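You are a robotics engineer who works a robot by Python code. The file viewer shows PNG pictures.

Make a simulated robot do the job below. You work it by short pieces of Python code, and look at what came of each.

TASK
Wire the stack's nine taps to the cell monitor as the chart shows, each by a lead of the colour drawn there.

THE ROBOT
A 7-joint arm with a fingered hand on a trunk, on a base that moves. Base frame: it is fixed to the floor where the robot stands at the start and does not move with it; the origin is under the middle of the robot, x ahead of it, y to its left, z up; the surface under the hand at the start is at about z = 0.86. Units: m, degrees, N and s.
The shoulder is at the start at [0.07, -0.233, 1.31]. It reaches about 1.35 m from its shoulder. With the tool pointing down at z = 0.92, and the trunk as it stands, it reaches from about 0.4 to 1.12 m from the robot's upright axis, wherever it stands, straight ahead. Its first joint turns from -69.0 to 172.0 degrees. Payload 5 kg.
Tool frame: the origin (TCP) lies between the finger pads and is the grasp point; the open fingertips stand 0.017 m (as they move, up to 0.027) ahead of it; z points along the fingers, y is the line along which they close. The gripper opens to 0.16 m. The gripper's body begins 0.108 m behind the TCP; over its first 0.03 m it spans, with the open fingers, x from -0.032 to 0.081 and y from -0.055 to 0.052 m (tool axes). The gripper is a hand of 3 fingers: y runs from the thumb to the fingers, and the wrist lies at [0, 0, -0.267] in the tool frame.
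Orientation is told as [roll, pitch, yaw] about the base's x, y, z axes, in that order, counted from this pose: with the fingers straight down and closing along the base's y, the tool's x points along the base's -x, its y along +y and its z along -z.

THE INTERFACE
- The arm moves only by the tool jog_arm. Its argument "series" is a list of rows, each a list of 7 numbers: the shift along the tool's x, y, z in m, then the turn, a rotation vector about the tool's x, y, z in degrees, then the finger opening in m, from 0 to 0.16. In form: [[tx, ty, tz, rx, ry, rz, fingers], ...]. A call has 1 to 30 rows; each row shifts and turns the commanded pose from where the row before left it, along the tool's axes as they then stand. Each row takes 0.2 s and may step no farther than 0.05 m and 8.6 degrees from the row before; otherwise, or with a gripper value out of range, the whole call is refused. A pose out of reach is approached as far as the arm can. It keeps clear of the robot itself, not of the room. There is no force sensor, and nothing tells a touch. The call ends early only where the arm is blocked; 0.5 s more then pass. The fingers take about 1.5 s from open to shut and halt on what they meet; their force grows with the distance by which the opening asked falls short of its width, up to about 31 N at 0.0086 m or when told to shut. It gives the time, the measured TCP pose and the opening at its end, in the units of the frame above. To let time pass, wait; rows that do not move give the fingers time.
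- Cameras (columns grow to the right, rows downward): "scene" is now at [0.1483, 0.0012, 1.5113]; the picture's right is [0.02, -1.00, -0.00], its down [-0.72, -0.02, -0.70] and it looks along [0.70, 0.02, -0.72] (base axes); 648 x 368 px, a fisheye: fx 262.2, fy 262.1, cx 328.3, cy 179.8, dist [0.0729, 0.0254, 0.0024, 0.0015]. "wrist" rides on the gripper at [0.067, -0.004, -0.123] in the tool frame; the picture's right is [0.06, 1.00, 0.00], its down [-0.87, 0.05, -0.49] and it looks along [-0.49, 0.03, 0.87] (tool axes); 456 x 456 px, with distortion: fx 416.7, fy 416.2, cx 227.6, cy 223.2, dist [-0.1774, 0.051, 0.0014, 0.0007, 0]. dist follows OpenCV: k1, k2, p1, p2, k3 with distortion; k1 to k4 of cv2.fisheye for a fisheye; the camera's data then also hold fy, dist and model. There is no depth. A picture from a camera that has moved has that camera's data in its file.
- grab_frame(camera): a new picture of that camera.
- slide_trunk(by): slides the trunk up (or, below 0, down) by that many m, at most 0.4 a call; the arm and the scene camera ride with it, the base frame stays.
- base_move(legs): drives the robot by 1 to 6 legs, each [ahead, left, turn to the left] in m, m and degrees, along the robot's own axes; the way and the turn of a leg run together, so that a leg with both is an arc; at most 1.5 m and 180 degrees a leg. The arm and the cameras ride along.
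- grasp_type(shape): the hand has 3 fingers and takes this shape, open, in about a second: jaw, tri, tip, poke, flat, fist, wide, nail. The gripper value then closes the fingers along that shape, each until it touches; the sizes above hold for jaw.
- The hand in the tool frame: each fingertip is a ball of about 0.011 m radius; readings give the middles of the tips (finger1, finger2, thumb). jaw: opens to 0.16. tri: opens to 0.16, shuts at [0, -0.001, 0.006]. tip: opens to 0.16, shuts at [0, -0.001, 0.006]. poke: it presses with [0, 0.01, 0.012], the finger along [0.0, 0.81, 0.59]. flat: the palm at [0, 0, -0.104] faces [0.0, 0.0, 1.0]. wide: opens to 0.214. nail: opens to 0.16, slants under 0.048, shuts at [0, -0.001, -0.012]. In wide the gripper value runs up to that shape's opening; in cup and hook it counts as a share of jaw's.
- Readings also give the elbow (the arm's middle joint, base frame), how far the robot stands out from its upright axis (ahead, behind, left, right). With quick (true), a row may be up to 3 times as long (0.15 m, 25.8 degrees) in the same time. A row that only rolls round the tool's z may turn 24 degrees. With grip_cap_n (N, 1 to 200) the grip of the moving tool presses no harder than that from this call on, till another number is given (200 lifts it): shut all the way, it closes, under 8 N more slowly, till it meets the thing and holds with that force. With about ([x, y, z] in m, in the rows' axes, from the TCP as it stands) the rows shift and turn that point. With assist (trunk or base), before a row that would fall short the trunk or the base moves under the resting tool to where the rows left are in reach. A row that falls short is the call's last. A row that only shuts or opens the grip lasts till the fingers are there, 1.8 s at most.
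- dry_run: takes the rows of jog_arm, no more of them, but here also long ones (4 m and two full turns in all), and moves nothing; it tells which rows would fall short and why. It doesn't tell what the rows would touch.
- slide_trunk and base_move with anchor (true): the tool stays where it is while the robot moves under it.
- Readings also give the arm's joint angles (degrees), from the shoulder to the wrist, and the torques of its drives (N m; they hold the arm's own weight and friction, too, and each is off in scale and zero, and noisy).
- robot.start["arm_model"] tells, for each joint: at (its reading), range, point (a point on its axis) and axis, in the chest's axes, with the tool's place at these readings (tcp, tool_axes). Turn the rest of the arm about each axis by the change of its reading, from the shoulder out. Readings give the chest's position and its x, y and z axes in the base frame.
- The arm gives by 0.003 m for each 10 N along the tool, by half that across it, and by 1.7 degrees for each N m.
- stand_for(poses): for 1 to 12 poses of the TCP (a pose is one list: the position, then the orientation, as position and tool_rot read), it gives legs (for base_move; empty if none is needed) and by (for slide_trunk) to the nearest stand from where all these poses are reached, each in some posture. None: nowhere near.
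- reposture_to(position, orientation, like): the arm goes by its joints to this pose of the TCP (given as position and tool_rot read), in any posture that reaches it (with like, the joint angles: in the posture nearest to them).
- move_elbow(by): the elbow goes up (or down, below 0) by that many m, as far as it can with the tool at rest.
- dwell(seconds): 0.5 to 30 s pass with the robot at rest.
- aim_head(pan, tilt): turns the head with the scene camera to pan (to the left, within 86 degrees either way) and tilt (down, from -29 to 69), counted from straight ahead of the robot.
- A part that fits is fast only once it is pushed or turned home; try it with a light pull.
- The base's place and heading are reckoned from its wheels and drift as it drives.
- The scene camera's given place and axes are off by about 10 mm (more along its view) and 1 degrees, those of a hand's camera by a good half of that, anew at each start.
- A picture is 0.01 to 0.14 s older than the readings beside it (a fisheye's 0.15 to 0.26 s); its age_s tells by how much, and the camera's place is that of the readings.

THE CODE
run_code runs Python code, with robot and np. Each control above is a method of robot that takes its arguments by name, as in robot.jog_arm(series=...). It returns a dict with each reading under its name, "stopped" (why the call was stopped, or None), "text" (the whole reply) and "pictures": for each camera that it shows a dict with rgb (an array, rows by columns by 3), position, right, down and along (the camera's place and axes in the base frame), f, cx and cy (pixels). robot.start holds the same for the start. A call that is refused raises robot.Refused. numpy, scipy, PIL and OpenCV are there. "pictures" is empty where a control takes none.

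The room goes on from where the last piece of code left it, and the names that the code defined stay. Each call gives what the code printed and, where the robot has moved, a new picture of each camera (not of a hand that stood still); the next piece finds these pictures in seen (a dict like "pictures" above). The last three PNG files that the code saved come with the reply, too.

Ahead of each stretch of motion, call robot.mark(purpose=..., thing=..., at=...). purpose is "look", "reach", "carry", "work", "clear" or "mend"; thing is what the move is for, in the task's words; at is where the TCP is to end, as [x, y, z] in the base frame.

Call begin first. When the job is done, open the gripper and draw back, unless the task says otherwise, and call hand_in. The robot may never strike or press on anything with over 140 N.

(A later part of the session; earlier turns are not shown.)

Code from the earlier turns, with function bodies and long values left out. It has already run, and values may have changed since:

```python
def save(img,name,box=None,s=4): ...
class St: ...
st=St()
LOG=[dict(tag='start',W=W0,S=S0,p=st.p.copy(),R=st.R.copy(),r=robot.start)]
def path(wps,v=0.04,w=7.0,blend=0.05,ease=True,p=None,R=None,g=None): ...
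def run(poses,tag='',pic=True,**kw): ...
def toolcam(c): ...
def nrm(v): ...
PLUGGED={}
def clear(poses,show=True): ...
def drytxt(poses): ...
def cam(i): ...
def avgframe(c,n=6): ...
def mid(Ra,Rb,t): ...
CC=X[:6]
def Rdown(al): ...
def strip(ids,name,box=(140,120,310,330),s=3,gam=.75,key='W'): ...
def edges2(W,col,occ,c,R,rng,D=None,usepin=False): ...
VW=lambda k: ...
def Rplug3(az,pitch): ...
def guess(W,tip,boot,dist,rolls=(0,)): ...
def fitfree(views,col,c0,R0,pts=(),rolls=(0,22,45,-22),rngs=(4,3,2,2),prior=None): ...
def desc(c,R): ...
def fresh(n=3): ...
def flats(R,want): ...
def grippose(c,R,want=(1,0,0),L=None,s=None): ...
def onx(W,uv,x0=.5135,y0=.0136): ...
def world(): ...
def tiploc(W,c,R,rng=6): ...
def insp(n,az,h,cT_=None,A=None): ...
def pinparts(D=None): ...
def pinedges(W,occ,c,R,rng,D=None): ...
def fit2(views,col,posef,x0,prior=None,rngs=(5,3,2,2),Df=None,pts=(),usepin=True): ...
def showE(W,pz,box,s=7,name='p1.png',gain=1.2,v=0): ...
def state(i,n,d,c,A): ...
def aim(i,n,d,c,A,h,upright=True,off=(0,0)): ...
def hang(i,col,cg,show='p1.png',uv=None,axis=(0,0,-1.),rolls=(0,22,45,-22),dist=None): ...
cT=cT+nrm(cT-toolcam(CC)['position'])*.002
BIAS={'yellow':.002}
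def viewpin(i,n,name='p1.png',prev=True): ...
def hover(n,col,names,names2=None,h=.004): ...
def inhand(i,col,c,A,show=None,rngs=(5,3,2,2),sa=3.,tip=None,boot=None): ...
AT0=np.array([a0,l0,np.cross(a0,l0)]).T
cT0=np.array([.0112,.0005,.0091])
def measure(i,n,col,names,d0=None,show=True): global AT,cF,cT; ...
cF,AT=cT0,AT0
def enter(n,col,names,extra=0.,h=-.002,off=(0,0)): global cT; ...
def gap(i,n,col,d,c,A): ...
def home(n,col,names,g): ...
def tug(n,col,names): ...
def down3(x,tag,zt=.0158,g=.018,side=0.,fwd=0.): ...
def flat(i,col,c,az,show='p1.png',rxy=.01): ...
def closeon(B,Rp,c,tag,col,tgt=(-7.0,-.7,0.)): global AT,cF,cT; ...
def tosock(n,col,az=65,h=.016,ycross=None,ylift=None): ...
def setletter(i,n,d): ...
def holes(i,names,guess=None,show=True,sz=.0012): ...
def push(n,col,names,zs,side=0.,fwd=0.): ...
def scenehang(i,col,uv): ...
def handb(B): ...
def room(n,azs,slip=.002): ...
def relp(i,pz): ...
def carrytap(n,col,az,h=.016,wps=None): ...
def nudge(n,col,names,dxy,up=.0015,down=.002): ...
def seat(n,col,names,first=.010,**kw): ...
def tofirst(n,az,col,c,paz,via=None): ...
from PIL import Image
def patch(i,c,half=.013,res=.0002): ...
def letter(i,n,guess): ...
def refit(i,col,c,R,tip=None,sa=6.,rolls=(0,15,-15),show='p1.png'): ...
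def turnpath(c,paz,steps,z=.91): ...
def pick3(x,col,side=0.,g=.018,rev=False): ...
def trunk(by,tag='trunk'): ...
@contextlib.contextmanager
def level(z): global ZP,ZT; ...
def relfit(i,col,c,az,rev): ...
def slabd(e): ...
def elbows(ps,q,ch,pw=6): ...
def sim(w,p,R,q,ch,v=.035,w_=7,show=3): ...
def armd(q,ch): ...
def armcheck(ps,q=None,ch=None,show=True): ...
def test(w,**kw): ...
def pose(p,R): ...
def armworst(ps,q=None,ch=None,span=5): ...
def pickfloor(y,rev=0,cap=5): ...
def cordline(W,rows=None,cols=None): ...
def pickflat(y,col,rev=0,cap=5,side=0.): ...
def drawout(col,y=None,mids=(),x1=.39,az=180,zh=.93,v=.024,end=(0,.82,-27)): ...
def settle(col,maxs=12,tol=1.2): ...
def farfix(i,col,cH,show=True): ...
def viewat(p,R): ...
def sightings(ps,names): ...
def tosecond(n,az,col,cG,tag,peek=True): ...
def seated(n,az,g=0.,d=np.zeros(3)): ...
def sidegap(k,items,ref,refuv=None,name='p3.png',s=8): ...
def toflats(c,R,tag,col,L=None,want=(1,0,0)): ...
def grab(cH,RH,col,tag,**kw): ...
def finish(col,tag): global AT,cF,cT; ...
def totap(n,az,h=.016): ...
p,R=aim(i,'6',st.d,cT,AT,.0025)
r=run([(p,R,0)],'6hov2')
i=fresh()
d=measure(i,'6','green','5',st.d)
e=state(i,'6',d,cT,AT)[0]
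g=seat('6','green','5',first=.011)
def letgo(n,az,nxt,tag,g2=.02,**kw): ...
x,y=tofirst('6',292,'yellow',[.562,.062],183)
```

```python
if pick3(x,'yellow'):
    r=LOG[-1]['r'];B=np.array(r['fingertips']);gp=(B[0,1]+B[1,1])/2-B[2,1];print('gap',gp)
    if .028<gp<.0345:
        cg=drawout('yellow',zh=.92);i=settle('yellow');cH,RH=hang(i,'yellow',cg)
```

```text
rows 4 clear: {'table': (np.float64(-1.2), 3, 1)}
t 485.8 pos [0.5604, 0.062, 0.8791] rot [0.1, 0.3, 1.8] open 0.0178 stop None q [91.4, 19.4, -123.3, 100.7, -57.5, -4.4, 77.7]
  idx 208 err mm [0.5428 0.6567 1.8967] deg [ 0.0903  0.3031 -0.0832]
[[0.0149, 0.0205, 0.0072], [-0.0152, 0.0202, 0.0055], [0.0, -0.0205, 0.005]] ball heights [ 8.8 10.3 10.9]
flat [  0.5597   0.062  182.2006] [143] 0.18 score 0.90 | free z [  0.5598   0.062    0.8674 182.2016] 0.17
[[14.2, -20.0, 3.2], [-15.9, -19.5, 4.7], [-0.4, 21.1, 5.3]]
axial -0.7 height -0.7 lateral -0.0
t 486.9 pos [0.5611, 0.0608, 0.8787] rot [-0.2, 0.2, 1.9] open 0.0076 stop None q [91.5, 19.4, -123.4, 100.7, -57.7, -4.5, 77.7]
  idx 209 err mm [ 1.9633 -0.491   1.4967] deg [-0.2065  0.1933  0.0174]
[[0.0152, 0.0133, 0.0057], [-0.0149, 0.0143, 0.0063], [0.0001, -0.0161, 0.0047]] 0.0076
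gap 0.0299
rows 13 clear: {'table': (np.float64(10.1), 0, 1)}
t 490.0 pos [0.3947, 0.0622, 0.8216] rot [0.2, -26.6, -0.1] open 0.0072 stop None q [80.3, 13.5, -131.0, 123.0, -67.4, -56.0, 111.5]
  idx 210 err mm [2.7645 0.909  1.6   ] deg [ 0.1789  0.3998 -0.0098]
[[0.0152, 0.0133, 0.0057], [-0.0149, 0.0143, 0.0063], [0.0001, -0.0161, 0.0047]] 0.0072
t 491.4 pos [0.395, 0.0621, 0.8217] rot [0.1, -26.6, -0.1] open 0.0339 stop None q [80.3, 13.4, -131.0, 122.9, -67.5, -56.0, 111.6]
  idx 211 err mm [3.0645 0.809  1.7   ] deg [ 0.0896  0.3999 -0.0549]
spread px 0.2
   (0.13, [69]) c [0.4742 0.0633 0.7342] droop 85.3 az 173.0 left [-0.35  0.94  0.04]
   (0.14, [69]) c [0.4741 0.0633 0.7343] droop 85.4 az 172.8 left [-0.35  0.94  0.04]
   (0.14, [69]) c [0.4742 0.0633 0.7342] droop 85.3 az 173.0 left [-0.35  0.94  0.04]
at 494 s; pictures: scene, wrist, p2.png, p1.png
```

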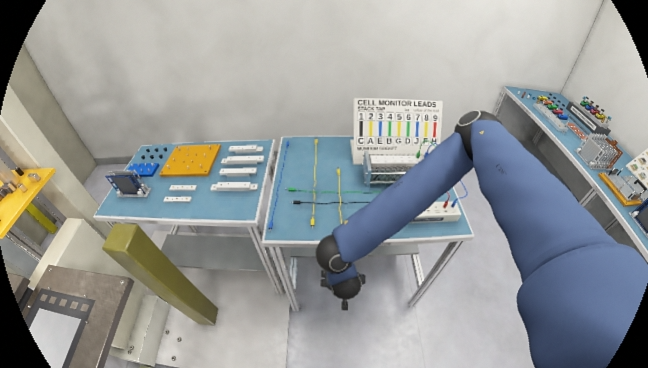

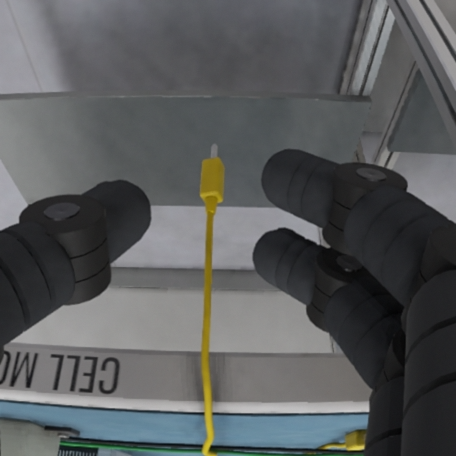

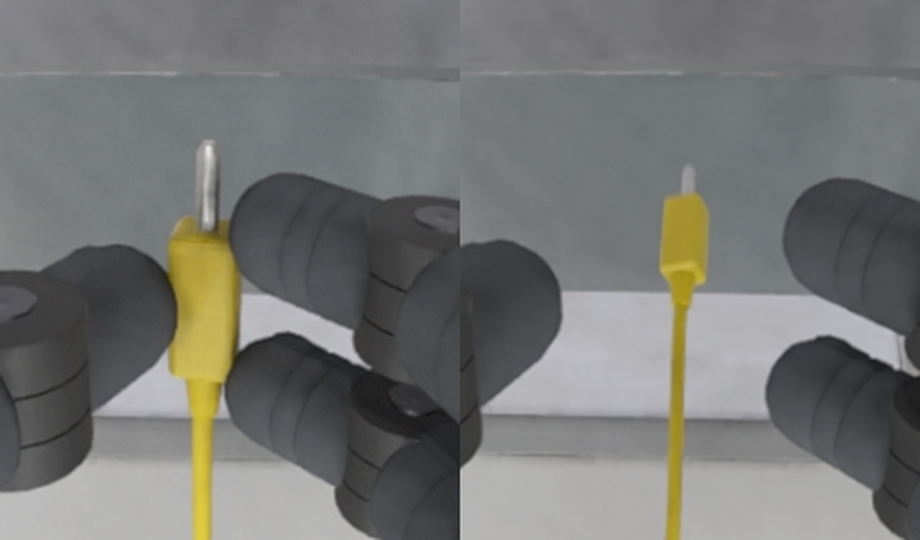

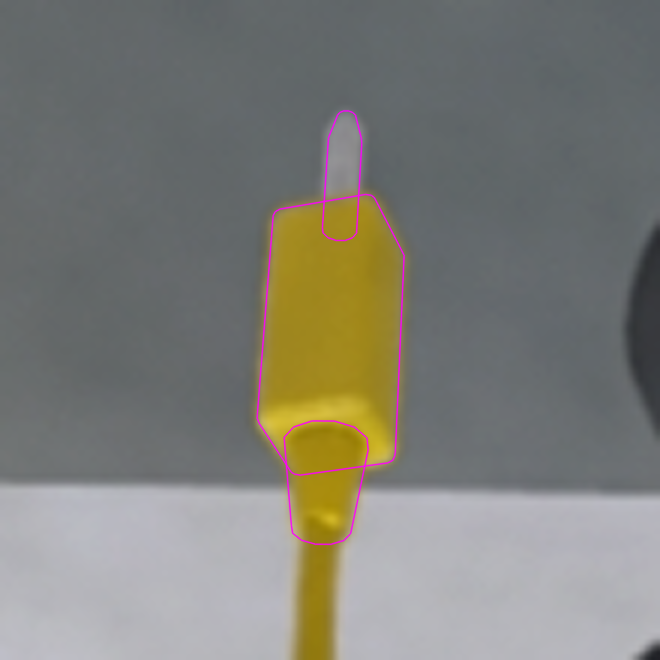

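```python
def closeon(B,Rp,c,tag,col,tgt=(-7.0,-.7,0.)):
    global cT,AT,cF
    dm=np.array(tgt)-(B[0]+B[2])/2;p=st.p+Rp@dm*1e-3;print('shift',np.round(dm,1))
    r=run([(p,st.R,st.g)]+[(p,st.R,0.)]*4,tag,grip_cap_n=200);print(r['fingertips'])
    i=fresh();cF,AT=inhand(i,col,cT0,AT0,show='p1.png',rngs=(8,5,3,3,2,2));cT=cF+nrm(cF-toolcam(CC)['position'])*BIAS.get(col,.002)
cH=cH+nrm(cH-cam(i)['position'])*.004;st.q0=-6
robot.mark(purpose="reach",thing="the yellow lead's first plug, hanging at the edge",at=list(grippose(cH,RH)[0]))
c1,R1,B=grab(cH,RH,'yellow','y2')
```

```text
rows 8 clear: {'table': (np.float64(22.7), 7, 2)}
t 496.3 pos [0.4837, 0.0633, 0.7465] rot [19.3, -25.0, -11.4] open 0.0344 stop None q [68.3, 34.0, -123.0, 111.9, -17.1, -49.9, 55.3]
  idx 213 err mm [2.0746 1.146  0.0445] deg [ 0.0105 -0.0428  0.0014]
two (0.18, [68, 132]) c [0.4801 0.0633 0.7297] droop 83.8 az 177.7 left [-0.41  0.91  0.05]
one (0.2, [133]) c [0.4775 0.0629 0.7324] droop 85.1 az 176.3 left [-0.36  0.93  0.04]
[[-10.9, 30.6, 6.6], [-3.1, -26.1, -5.3]]
shift [-0.4 -3.  -0.6]
t 498.3 pos [0.4829, 0.0598, 0.7468] rot [19.3, -24.8, -11.4] open 0.0001 stop None q [68.4, 34.3, -123.0, 112.0, -17.0, -49.7, 55.0]
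  idx 214 err mm [0.7654 0.6341 0.0261] deg [0.05   0.1533 0.0014]
[[0.0158, 0.0156, 0.0071], [-0.0146, 0.0019, 0.002], [0.0, -0.0076, 0.0033]]
in hand 0.19 [75] [11.5  0.9  9.5] axis [ 0.35  -0.448  0.822] turn [ 3.1 -1.2 -2.6] tip [ 21.4 -11.8  32.8] balls [[-7.0, 13.7, 1.4], [-5.3, -14.5, 1.8]]
at 498 s; pictures: scene, wrist, p2.png, p1.png
```

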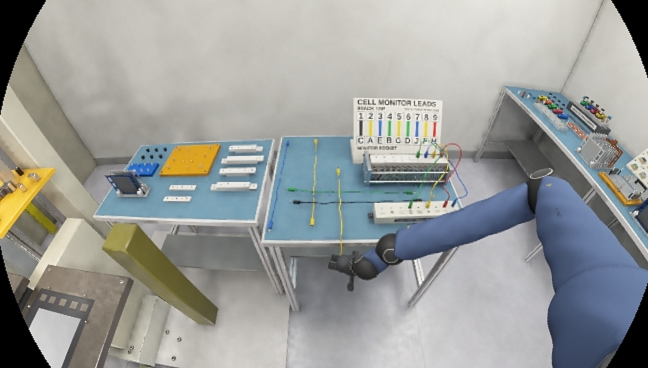

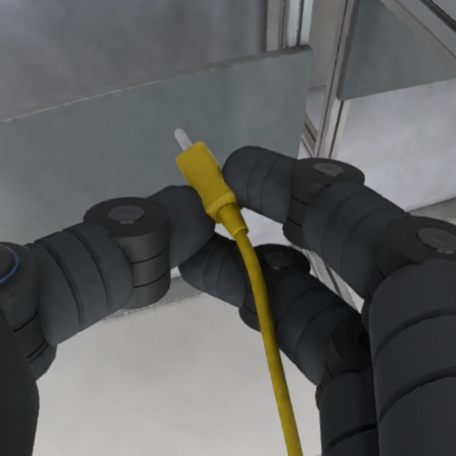

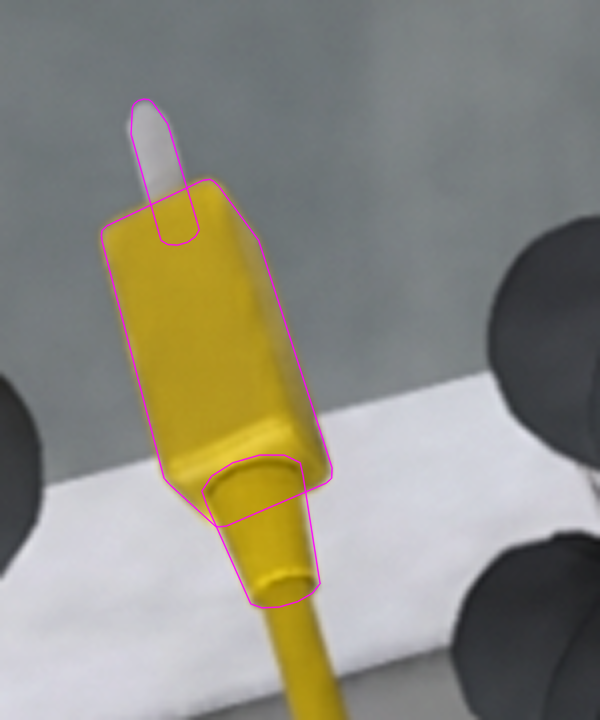

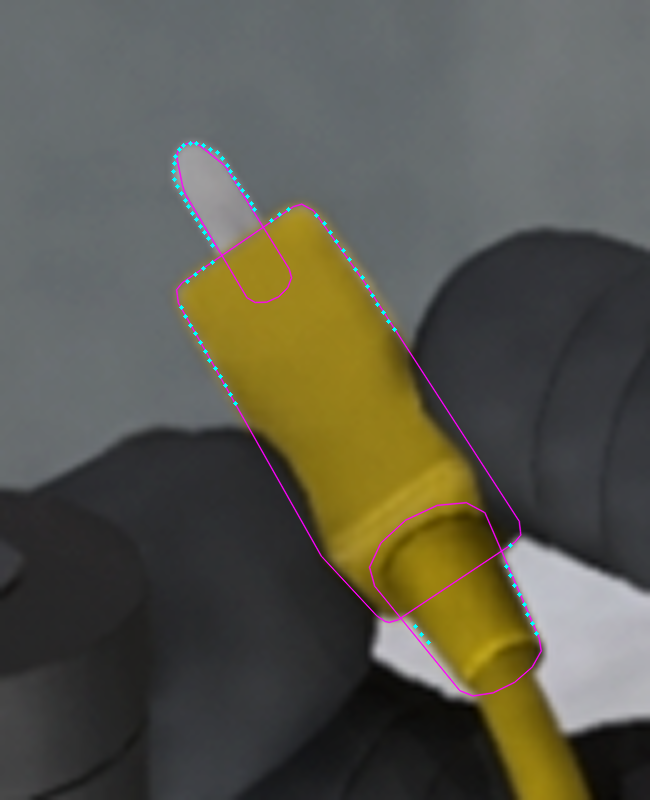

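```python
st.q0=-6.2
room('G',[55,65,70,75,80,85,90,100,110,270,280,290,300])
for az in (70,80,90): 
    p,R=insp('G',az,.016);print(az,drytxt(path([((.45,-.1,1.2),Rdown(172),0),((.46,-.28,1.04),R,0),(p,R,0)]))[:100])
save(avgframe('scene').astype(np.uint8),'p1.png',(385,125,485,225),9)
```

```text
55 {'panel': [6, 3, 1], 'F': [13, 11, 6], 'J': [7, 5, 4], 'H': [-4, -3, -1], 'D': [76, 75, 69]}
65 {'panel': [6, 3, 1], 'F': [14, 9, 3], 'J': [15, 14, 14], 'H': [2, 3, 5], 'D': [80, 74, 68]}
70 {'panel': [6, 3, 1], 'F': [14, 8, 2], 'J': [19, 19, 20], 'H': [5, 6, 8], 'D': [79, 74, 69]}
75 {'panel': [6, 3, 1], 'F': [13, 7, 1], 'J': [24, 25, 25], 'H': [7, 9, 11], 'D': [79, 74, 69]}
80 {'panel': [6, 3, 1], 'F': [12, 6, 0], 'J': [30, 30, 30], 'H': [10, 12, 13], 'D': [79, 74, 68]}
85 {'panel': [6, 3, 1], 'F': [11, 5, -1], 'J': [34, 34, 35], 'H': [13, 15, 16], 'D': [78, 73, 68]}
90 {'panel': [6, 3, 1], 'F': [9, 3, -2], 'J': [39, 39, 40], 'H': [16, 17, 19], 'D': [77, 72, 67]}
100 {'panel': [6, 3, 1], 'F': [6, 0, -2], 'J': [47, 48, 50], 'H': [18, 19, 19], 'D': [74, 70, 67]}
110 {'panel': [6, 3, 1], 'F': [3, -1, 0], 'J': [49, 49, 50], 'H': [16, 16, 16], 'D': [72, 69, 68]}
270 {'panel': [6, 3, 1], 'F': [16, 17, 19], 'J': [42, 37, 32], 'H': [9, 3, -2], 'D': [50, 50, 50]}
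280 {'panel': [6, 3, 1], 'F': [18, 19, 19], 'J': [39, 35, 31], 'H': [6, 0, -2], 'D': [50, 50, 50]}
290 {'panel': [6, 3, 1], 'F': [16, 16, 17], 'J': [36, 34, 32], 'H': [3, -1, 0], 'D': [54, 54, 54]}
300 {'panel': [6, 3, 1], 'F': [13, 14, 14], 'J': [34, 33, 34], 'H': [0, -1, 2], 'D': [63, 63, 63]}
70 every row is in reach
80 every row is in reach
90 every row is in reach
at 498 s; pictures: scene, wrist, p1.png
```

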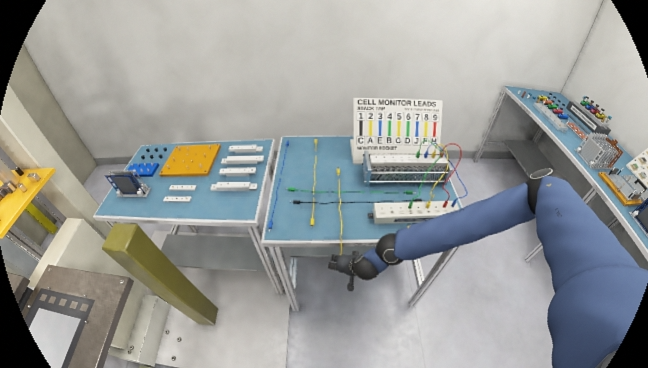

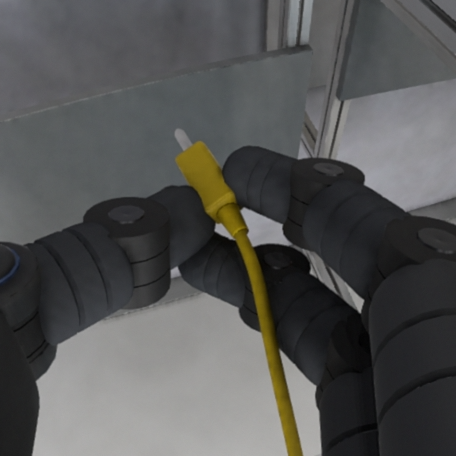

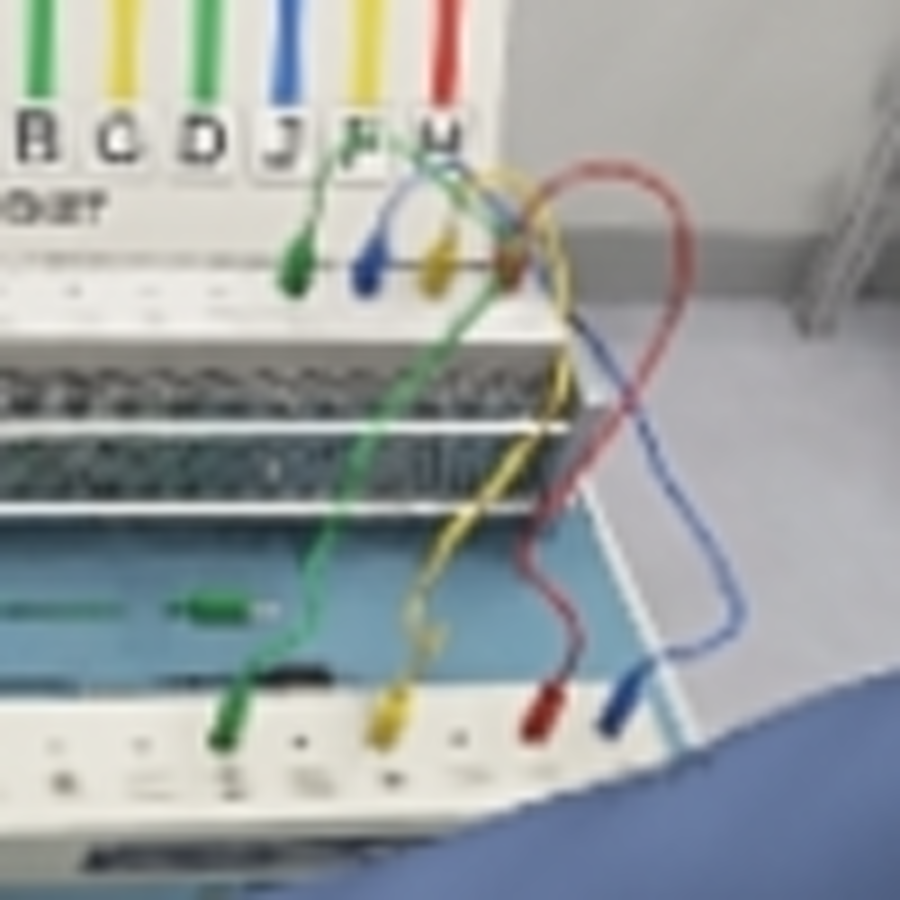

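```python
tosock('G','yellow',az=76)
```

```text
rows 35 clear: {'mon': (np.float64(34.0), 34, 3), 'table': (np.float64(28.1), 2, 2), 'pF': (np.float64(24.3), 34, 2), 'pJ': (np.float64(38.9), 33, 3), 'pH': (np.float64(17.7), 34, 3)}
t 507.7 pos [0.6576, -0.306, 0.9633] rot [28.5, -20.5, 38.3] open 0.0001 stop None q [90.6, 56.3, -116.9, 81.5, -49.7, 35.7, -12.6]
  idx 216 err mm [ 1.5561 -2.807  -0.0578] deg [-0.0652 -0.0463 -0.3643]
at 509 s; pictures: scene, wrist, p1.png, p2.png
```

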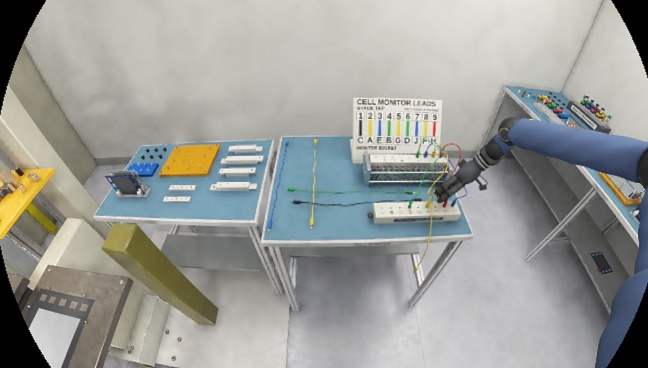

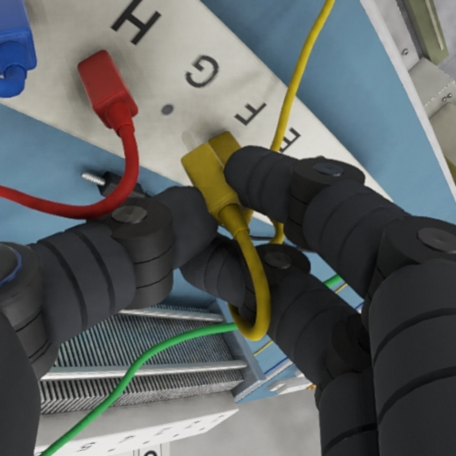

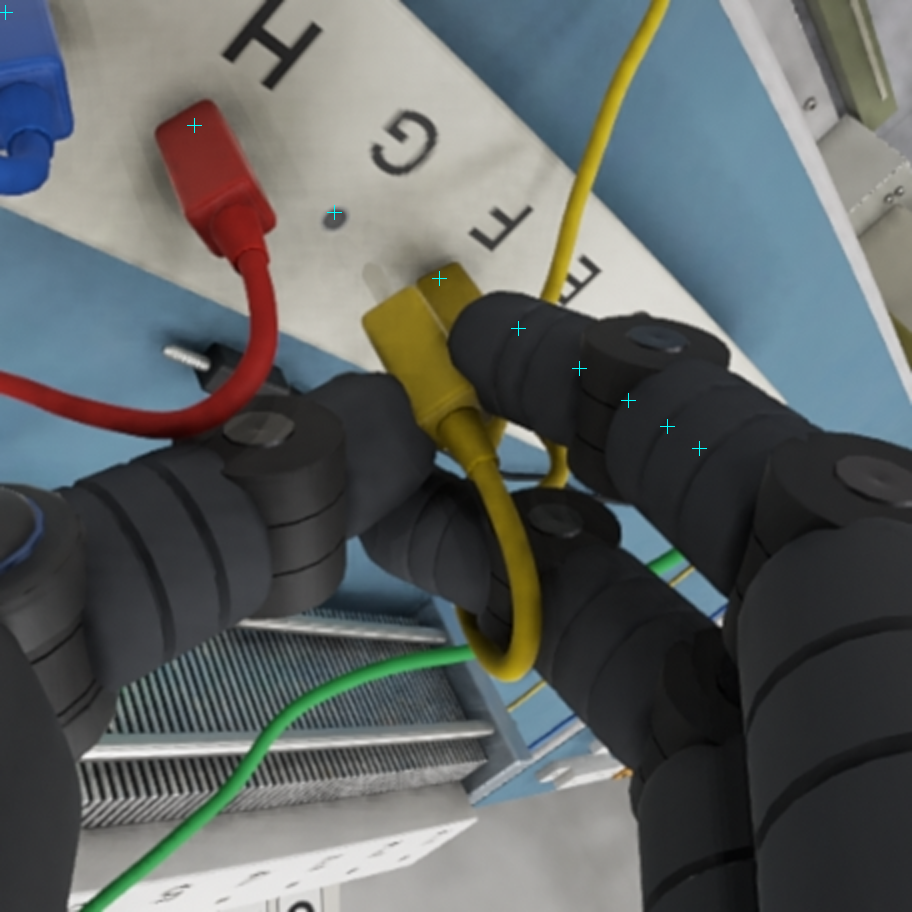

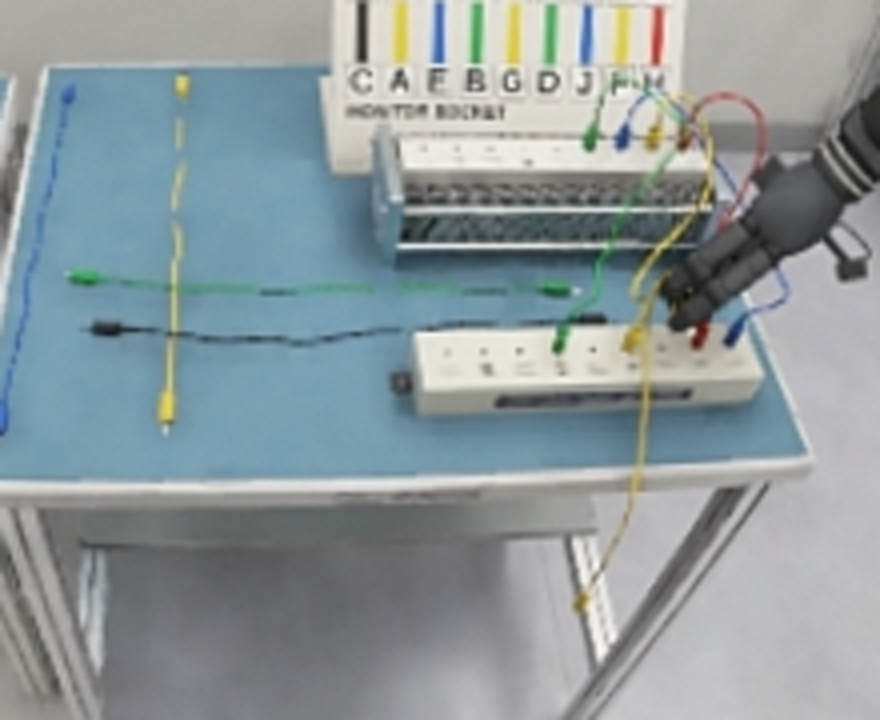

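```python
hover('G','yellow','G')
i=len(LOG)-1;setletter(i,'G',st.d);lG=st.loff.copy();Image.fromarray((st.lw*255).astype(np.uint8)).resize((333,333)).save('p2.png')
```

```text
G [167.  109.2] area 95 contrast 91
  offset mm [1.19 1.39 0.01] res [[-0.0, -0.0]]
in hand 0.08 [43] [10.6  2.  10.6] axis [ 0.32  -0.412  0.853] turn [ 1.1 -3.1  1. ] tip [19.7 -9.6 34.8] balls [[-6.3, 13.5, 1.3], [-6.2, -14.5, 0.8]]
tip-hole mm [-0.5  0.2 16.7] tilt deg [-0.2  3.1]
rows 3 clear: {'mon': (np.float64(21.9), 2, 3), 'pF': (np.float64(11.3), 2, 2), 'pJ': (np.float64(35.7), 2, 3), 'pH': (np.float64(13.0), 2, 3)}
t 510.7 pos [0.6557, -0.2997, 0.9516] rot [26.2, -18.6, 39.2] open 0.0001 stop None q [91.5, 55.1, -118.9, 82.4, -49.1, 33.2, -11.0]
  idx 217 err mm [-0.6596  1.3818  0.6959] deg [ 0.1873  0.2888 -0.2405]
   G [174.1 123.5] area 99 contrast 122
  offset mm [0.47 0.07 0.  ] res [[0.0, -0.0]]
in hand 0.19 [55] [10.7  2.3 10.6] axis [ 0.32  -0.409  0.854] turn [-1.8 -0.1  0.2] tip [19.8 -9.3 34.8] balls [[-6.2, 13.2, 1.7], [-6.1, -14.7, 0.3]]
tip-hole mm [-0.3  3.8  3.5] tilt deg [-0.4  0.3]
letter at [-20.9  -0.9   0. ] area 66
at 512 s; pictures: scene, wrist, p1.png, p2.png
```

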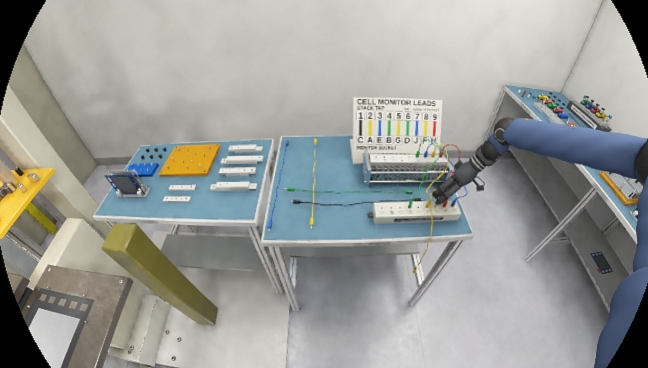

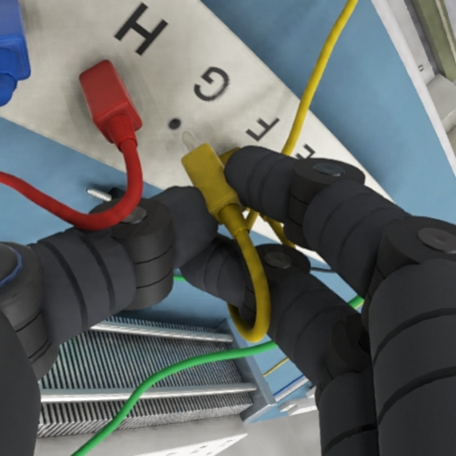

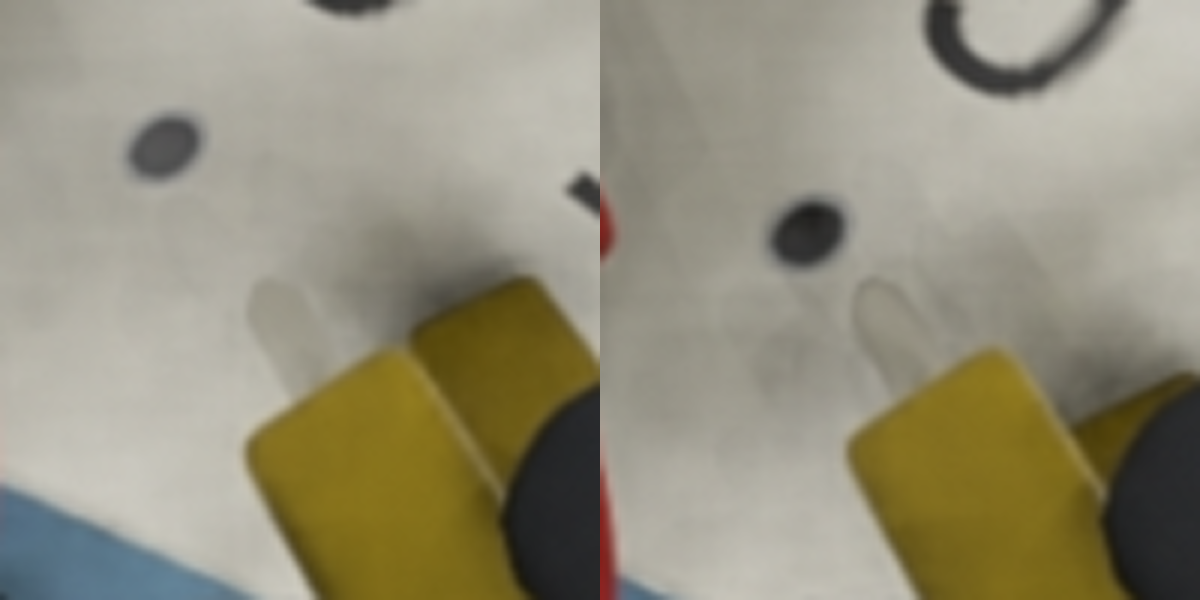

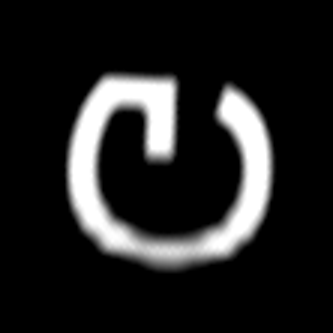

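```python
def rehover(n,col,own,ref,h=.003):
    i=len(LOG)-1;p,R=aim(i,n,st.d,cT,AT,h,upright=False)
    r=run([(p,R,0)],n+'hov2');i=fresh();d=measure(i,n,col,own,st.d);e=state(i,n,d,cT,AT)[0]
    if ref[0]=='@': setletter(i,ref[1],d)
    if np.hypot(e[0],e[1])<.002: enter(n,col,ref)
    else: viewpin(i,n)
rehover('G','yellow','G','@G')
```

```text
tip-hole mm [-0.3  3.8  3.5] tilt deg [-0.4  0.3]
t 515.3 pos [0.6572, -0.3054, 0.9515] rot [26.2, -18.6, 39.2] open 0.0001 stop None q [91.5, 55.2, -119.0, 82.0, -49.2, 33.4, -11.4]
  idx 218 err mm [ 0.5423 -0.5567  1.0499] deg [ 0.1873  0.2888 -0.2405]
   G [182.4 128.3] area 98 contrast 99
  offset mm [0.75 0.35 0.  ] res [[0.0, -0.0]]
in hand 0.16 [60] [10.7  2.3 10.5] axis [ 0.319 -0.396  0.861] turn [ 1.9 -0.6  0.6] tip [19.7 -9.  34.9] balls [[-5.9, 13.3, 1.3], [-6.1, -14.6, 0.9]]
tip-hole mm [-0.2 -0.6  3.7] tilt deg [-0.9  1. ]
letter at [-21.1  -0.9   0. ] area 64
tip-hole mm [-0.2 -0.6  3.7] tilt deg [-0.9  1. ]
move [ 0.2  0.6 -5.7]
t 518.4 pos [0.6582, -0.3045, 0.9456] rot [26.2, -18.6, 39.2] open 0.0001 stop None q [90.9, 55.0, -118.9, 81.5, -48.9, 33.4, -11.6]
  idx 219 err mm [ 1.3506 -0.2485  0.8968] deg [ 0.1873  0.2888 -0.2405]
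   letter area 67 of 64
in hand 0.21 [66] [10.6  2.4 10.6] axis [ 0.319 -0.397  0.861] turn [-0.1  0.  -0. ] tip [19.6 -8.9 35. ] balls [[-5.9, 13.3, 1.2], [-6.2, -14.6, 0.7]]
[[0.015, 0.0161, 0.0084], [-0.0146, 0.0019, 0.002], [0.0001, -0.0069, 0.003]] [47.37, 2.68, 9.44, -1.19, 1.71, 0.53, 0.1]
at 520 s; pictures: scene, wrist, p1.png
```

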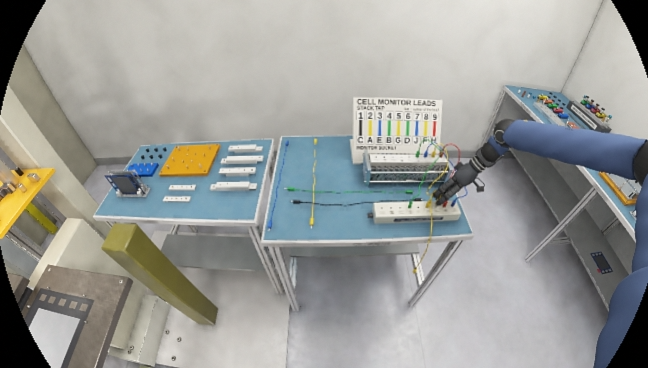

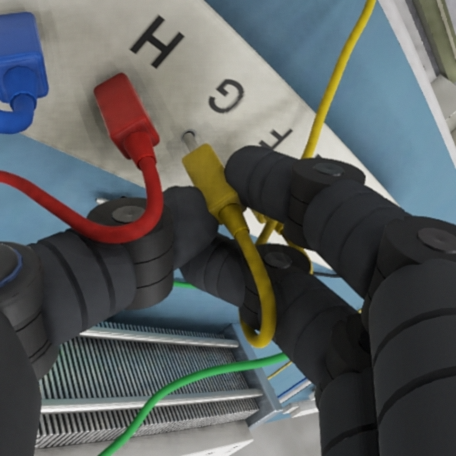

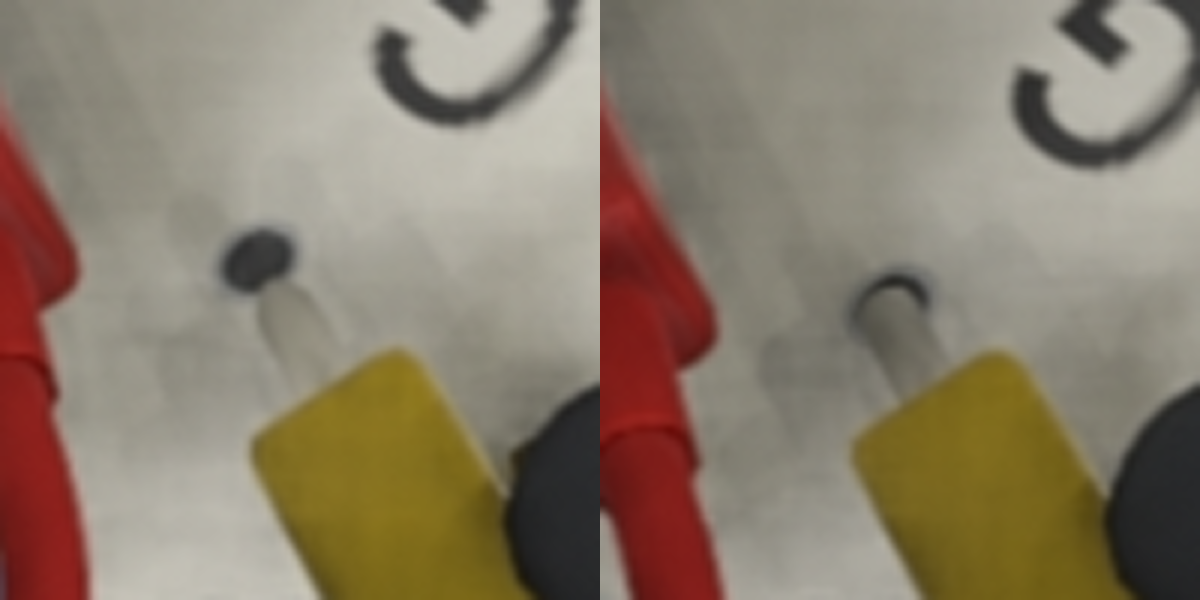

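```python
g=seat('G','yellow','@G',first=.010,side=.0005);print(g)
```

```text
t 523.2 pos [0.6571, -0.3041, 0.9372] rot [26.4, -18.5, 39.1] open 0.0001 stop None q [90.1, 54.7, -118.8, 81.0, -48.4, 33.4, -11.8]
  idx 220 err mm [ 0.725  -0.0064  2.4968] deg [ 0.2708  0.4862 -0.277 ]
   letter area 67 of 64
[[0.015, 0.0161, 0.0084], [-0.0146, 0.0019, 0.002], [-0.0006, -0.007, 0.0033]] [43.71, 2.2, 8.13, -1.49, 1.71, -0.09, 0.11]
gap mm 6.2 tilt [0.1 1.1] lat [-0.3 -0.1] 0.1 [39] 15
t 524.2 pos [0.6595, -0.3045, 0.9287] rot [26.2, -18.6, 39.3] open 0.0001 stop None q [89.2, 54.1, -118.8, 79.9, -47.9, 33.4, -12.2]
  idx 221 err mm [ 3.125  -0.4064  8.1845] deg [ 0.187   0.2889 -0.1405]
   letter area 71 of 64
[[0.0151, 0.0175, 0.0083], [-0.015, 0.0029, 0.0032], [0.0001, -0.0043, 0.0023]] [34.81, 2.05, 3.43, -4.08, 1.5, -2.11, 0.29]
gap mm 0.1 tilt [0.9 0.5] lat [-0.4 -0.1] 0.13 [35] 15
t 524.9 pos [0.6576, -0.3059, 0.9306] rot [25.9, -18.5, 39.4] open 0.0001 stop None q [89.6, 54.5, -118.6, 80.8, -48.3, 32.8, -12.0]
  idx 222 err mm [ 1.225  -1.8064  0.4   ] deg [-0.0962  0.1856 -0.1365]
   letter area 71 of 64
[47.68, 2.71, 10.47, -2.01, 2.49, 0.69, 0.21]
gap mm 0.1 tilt [-0.1  0.3] lat [-0.3  0. ] 0.22 [39] 15
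0.0001406371194323664
at 525 s; pictures: scene, wrist, p2.png, p1.png
```

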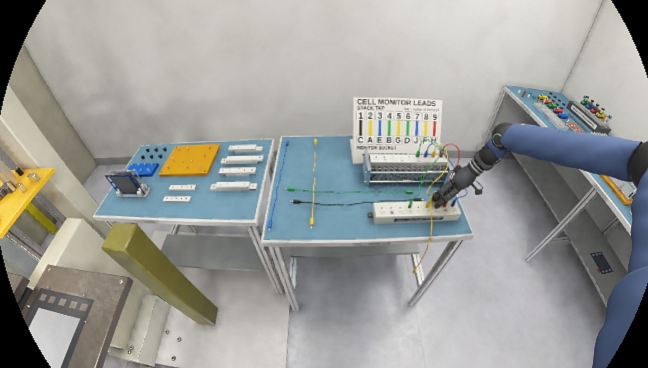

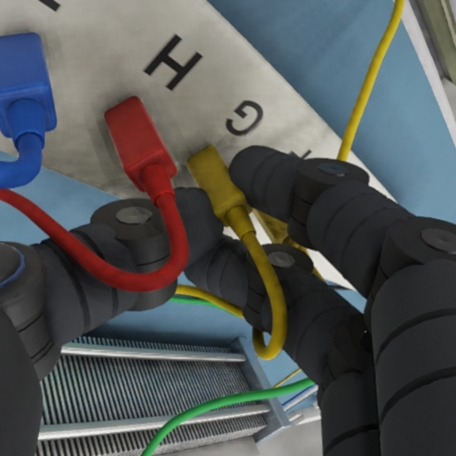

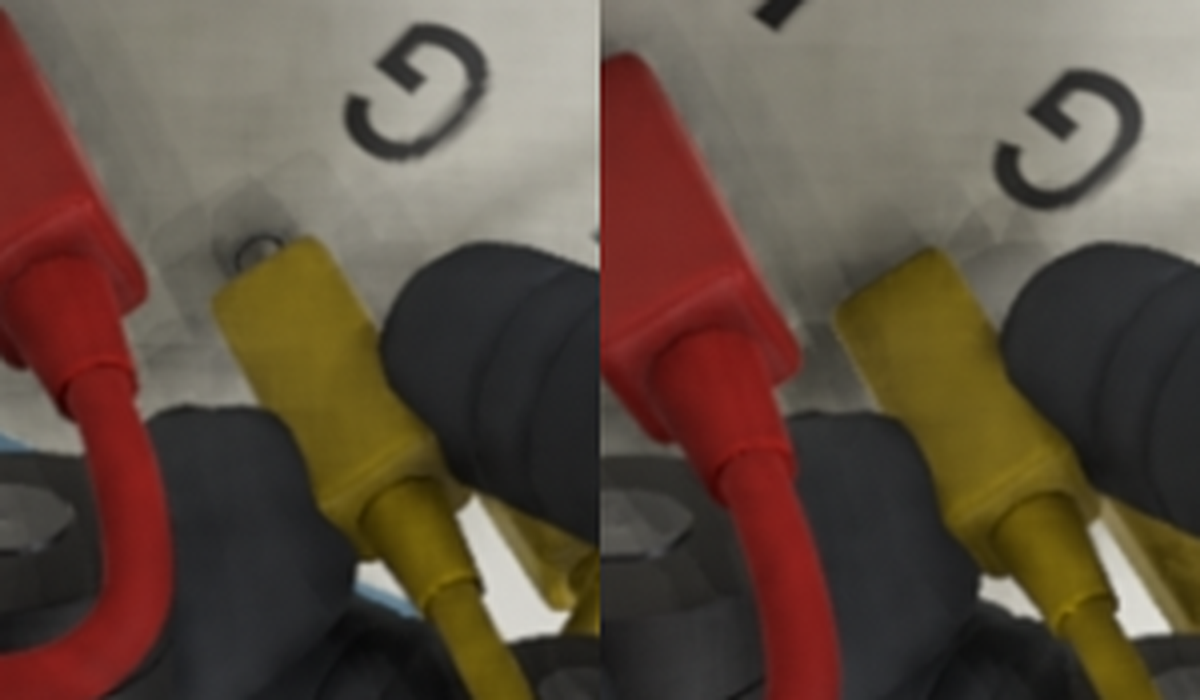

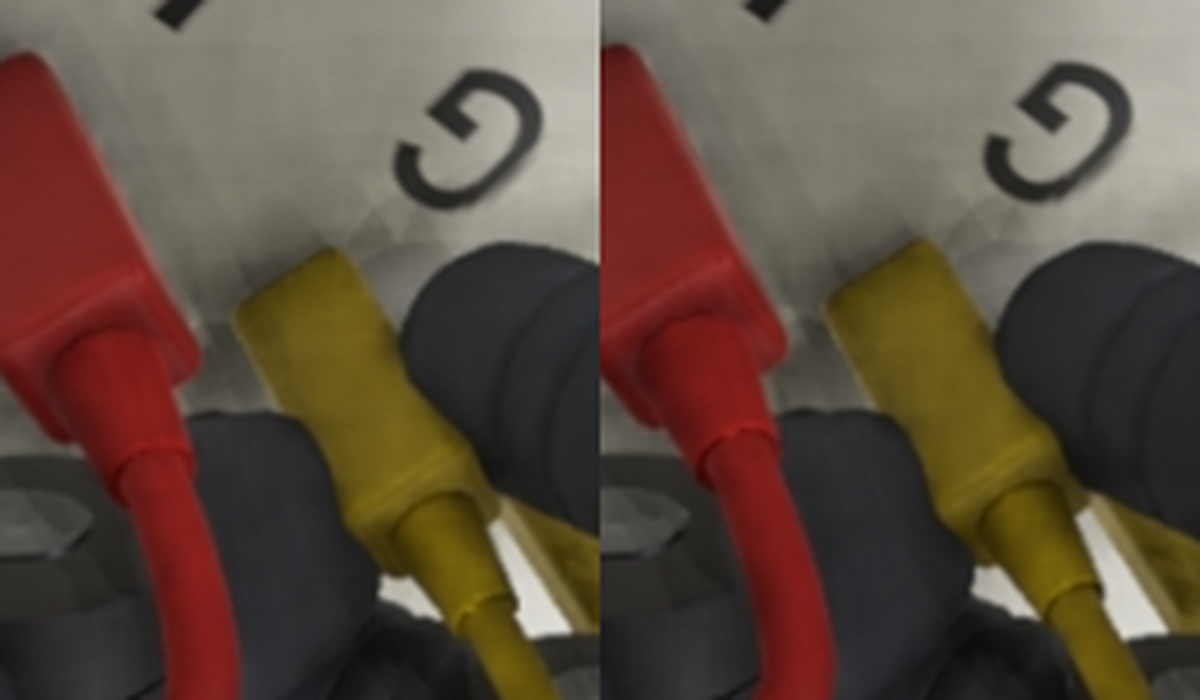

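```python
def tosecond(n,az,col,cG,tag,peek=True,g2=.024):
    Rg=np.array([[0,0,-1.],[0,1,0],[1,0,0]]).T;pg,Rh,Rp=grippose(cG,Rg);pre=pg+[-.055,0,.025]
    p=st.p.copy();R=st.R;pb=p-R[:,2]*.05+R[:,0]*.015+[0,0,.012]
    robot.mark(purpose="clear",thing="the %s plug in socket %s"%(col,n),at=list(pb))
    ps=[(p,R,.012)]+path([(p-R[:,2]*.012+R[:,0]*.004+[0,0,.002],R,.016),(pb,R,g2)],v=.018,p=p,g=.012,blend=.008)
    run(ps,n+'rel');PLUGGED[n]=az;k=len(LOG)-1
    robot.mark(purpose="reach",thing="the %s lead's other plug, hanging at the edge"%col,at=list(pg))
    ps=path([((.50,pb[1]-.005,.975),mid(R,Rh,.3),.038),((.415,(pb[1]+pre[1])/2,.85),mid(R,Rh,.7),.038),(pre,Rh,.038)],v=.037,w=7,blend=.04)
    b=clear(ps);assert 'every row' in drytxt(ps) and min(v[0] for v in b.values())>.004
    if peek:
        j=int(np.argmin([abs(a[0][2]-.895) for a in ps]));run(ps[:j+1],n+'side');st.side=fresh(5);ps=ps[j+1:]
    run(ps,tag);i=settle(col);strip([k],'p2.png',box=(60,60,340,340),s=2,gam=1);return hang(i,col,cG)
cG=scenehang(len(LOG)-1,'yellow',(415,270));cG+=[.006,0,-.012]
cH,RH=tosecond('G',76,'yellow',cG,'y2pre2')
save(cam(st.side)['rgb'],'p3.png',(0,330,330,456),4)
```

```text
hanging plug near [[414. 270.]] [ 0.506  -0.2604  0.6306]
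t 527.2 pos [0.6484, -0.3371, 0.9795] rot [25.7, -18.6, 39.4] open 0.0244 stop None q [94.3, 57.7, -119.7, 82.5, -51.9, 34.5, -13.9]
  idx 223 err mm [ 0.2219  2.0409 -0.5088] deg [-0.1789 -0.0121 -0.2004]
rows 15 clear: {'pJ': (np.float64(19.2), 0, 3), 'pH': (np.float64(17.8), 0, 3)}
t 529.1 pos [0.4546, -0.32, 0.9094] rot [20.9, -23.4, 2.9] open 0.0383 stop None q [82.5, 82.1, -118.7, 119.3, -27.8, -8.3, 18.1]
  idx 224 err mm [1.2394 0.8983 2.9874] deg [ 0.1012  0.0764 -0.0992]
t 531.9 pos [0.4612, -0.2662, 0.6617] rot [19.7, -29.6, -32.1] open 0.0384 stop None q [54.3, 58.5, -121.6, 105.6, 12.1, -42.9, 34.8]
  idx 225 err mm [ 1.6094 -1.778   2.9742] deg [ 0.0182  0.0119 -0.1781]
spread px 0.1
   (0.13, [77]) c [ 0.5059 -0.2663  0.6189] droop 86.9 az 194.3 left [ 0.44  0.9  -0.04]
   (0.13, [77]) c [ 0.506  -0.2663  0.6188] droop 86.8 az 193.6 left [ 0.44  0.9  -0.04]
   (0.14, [77]) c [ 0.506  -0.2663  0.6189] droop 86.8 az 193.9 left [ 0.44  0.9  -0.04]
at 532 s; pictures: scene, wrist, p2.png, p1.png, p3.png
```

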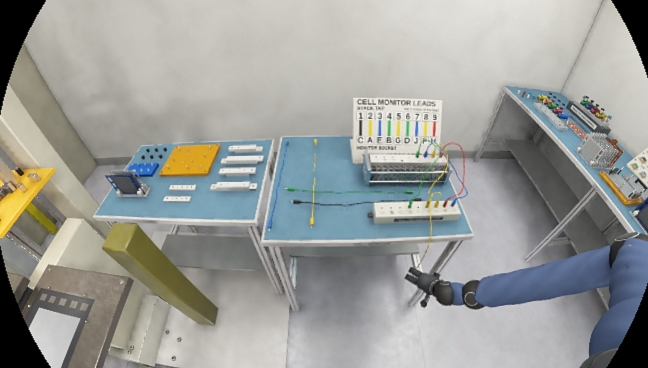

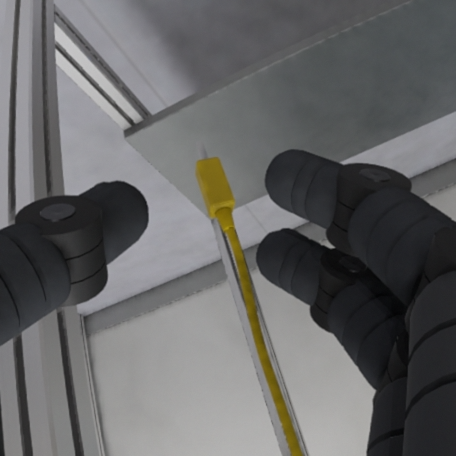

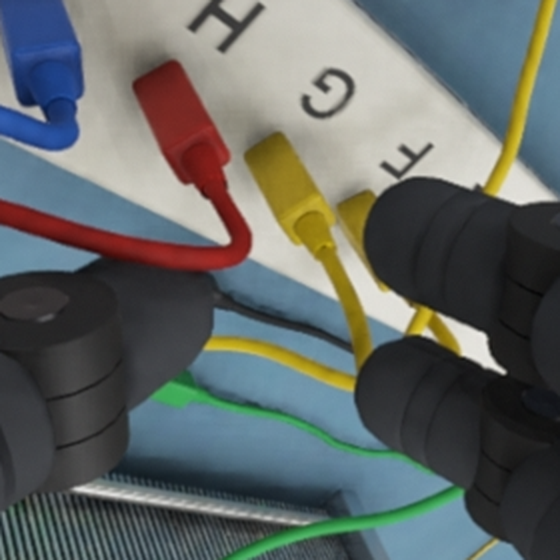

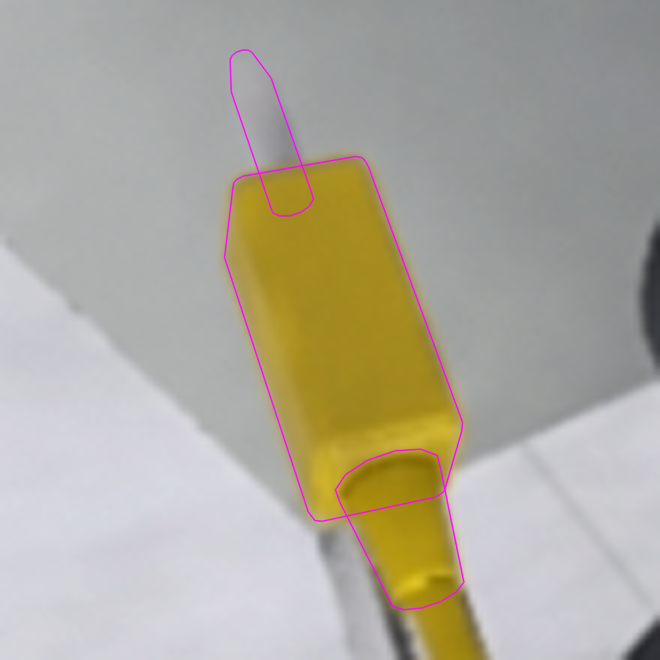

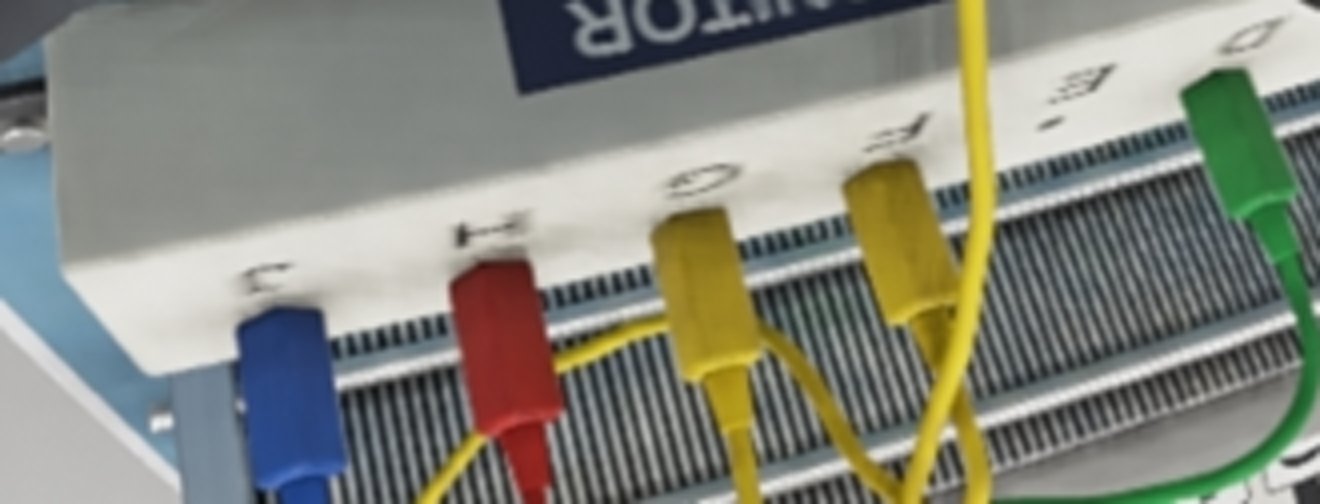

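```python
i=len(LOG)-1;cH=cH+nrm(cH-cam(i)['position'])*.003;st.q0=-6
robot.mark(purpose="reach",thing="the yellow lead's other plug",at=list(grippose(cH,RH)[0]))
c1,R1,B=grab(cH,RH,'yellow','y2b')
room('5',[285,292,300])
```

```text
rows 8 clear: {}
t 533.9 pos [0.5123, -0.271, 0.6331] rot [16.0, -28.6, -56.2] open 0.0384 stop None q [47.3, 51.4, -103.6, 98.3, -15.6, -57.8, 68.3]
  idx 226 err mm [ 1.6618 -1.4521  0.7844] deg [-0.1367  0.2364 -0.2025]
two (0.21, [75, 129]) c [ 0.508  -0.2665  0.6179] droop 88.5 az 215.3 left [ 0.39  0.92 -0.02]
one (0.1, [132]) c [ 0.5063 -0.265   0.6201] droop 88.4 az 210.5 left [ 0.43  0.9  -0.02]
[[-8.9, 31.0, 9.9], [-1.4, -29.4, -3.1]]
shift [-2.3 -1.5 -3.4]
t 536.2 pos [0.5082, -0.2703, 0.6351] rot [16.0, -28.7, -56.2] open 0.0025 stop None q [47.3, 51.6, -103.7, 98.9, -15.5, -58.1, 68.3]
  idx 227 err mm [ 1.2139 -0.861   0.4225] deg [-0.2197  0.1806 -0.2027]
[[0.0155, 0.0133, 0.0065], [-0.015, -0.0013, 0.0012], [0.0, -0.0102, 0.002]]
in hand 0.14 [70] [10.6 -1.1  9.5] axis [ 0.349 -0.429  0.833] turn [ 2.2 -2.  -1.7] tip [ 20.5 -13.2  33.2] balls [[-7.0, 13.8, 0.8], [-6.1, -14.7, 0.1]]
285 {'panel': [7, 4, 2], '8': [75, 71, 67], '7': [40, 35, 32], '6': [7, 2, -2]}
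292 {'panel': [7, 4, 2], '8': [74, 70, 68], '7': [38, 34, 32], '6': [5, 1, -1]}
300 {'panel': [7, 4, 2], '8': [72, 70, 70], '7': [36, 34, 34], '6': [3, 0, 2]}
at 536 s; pictures: scene, wrist, p2.png, p1.png
```

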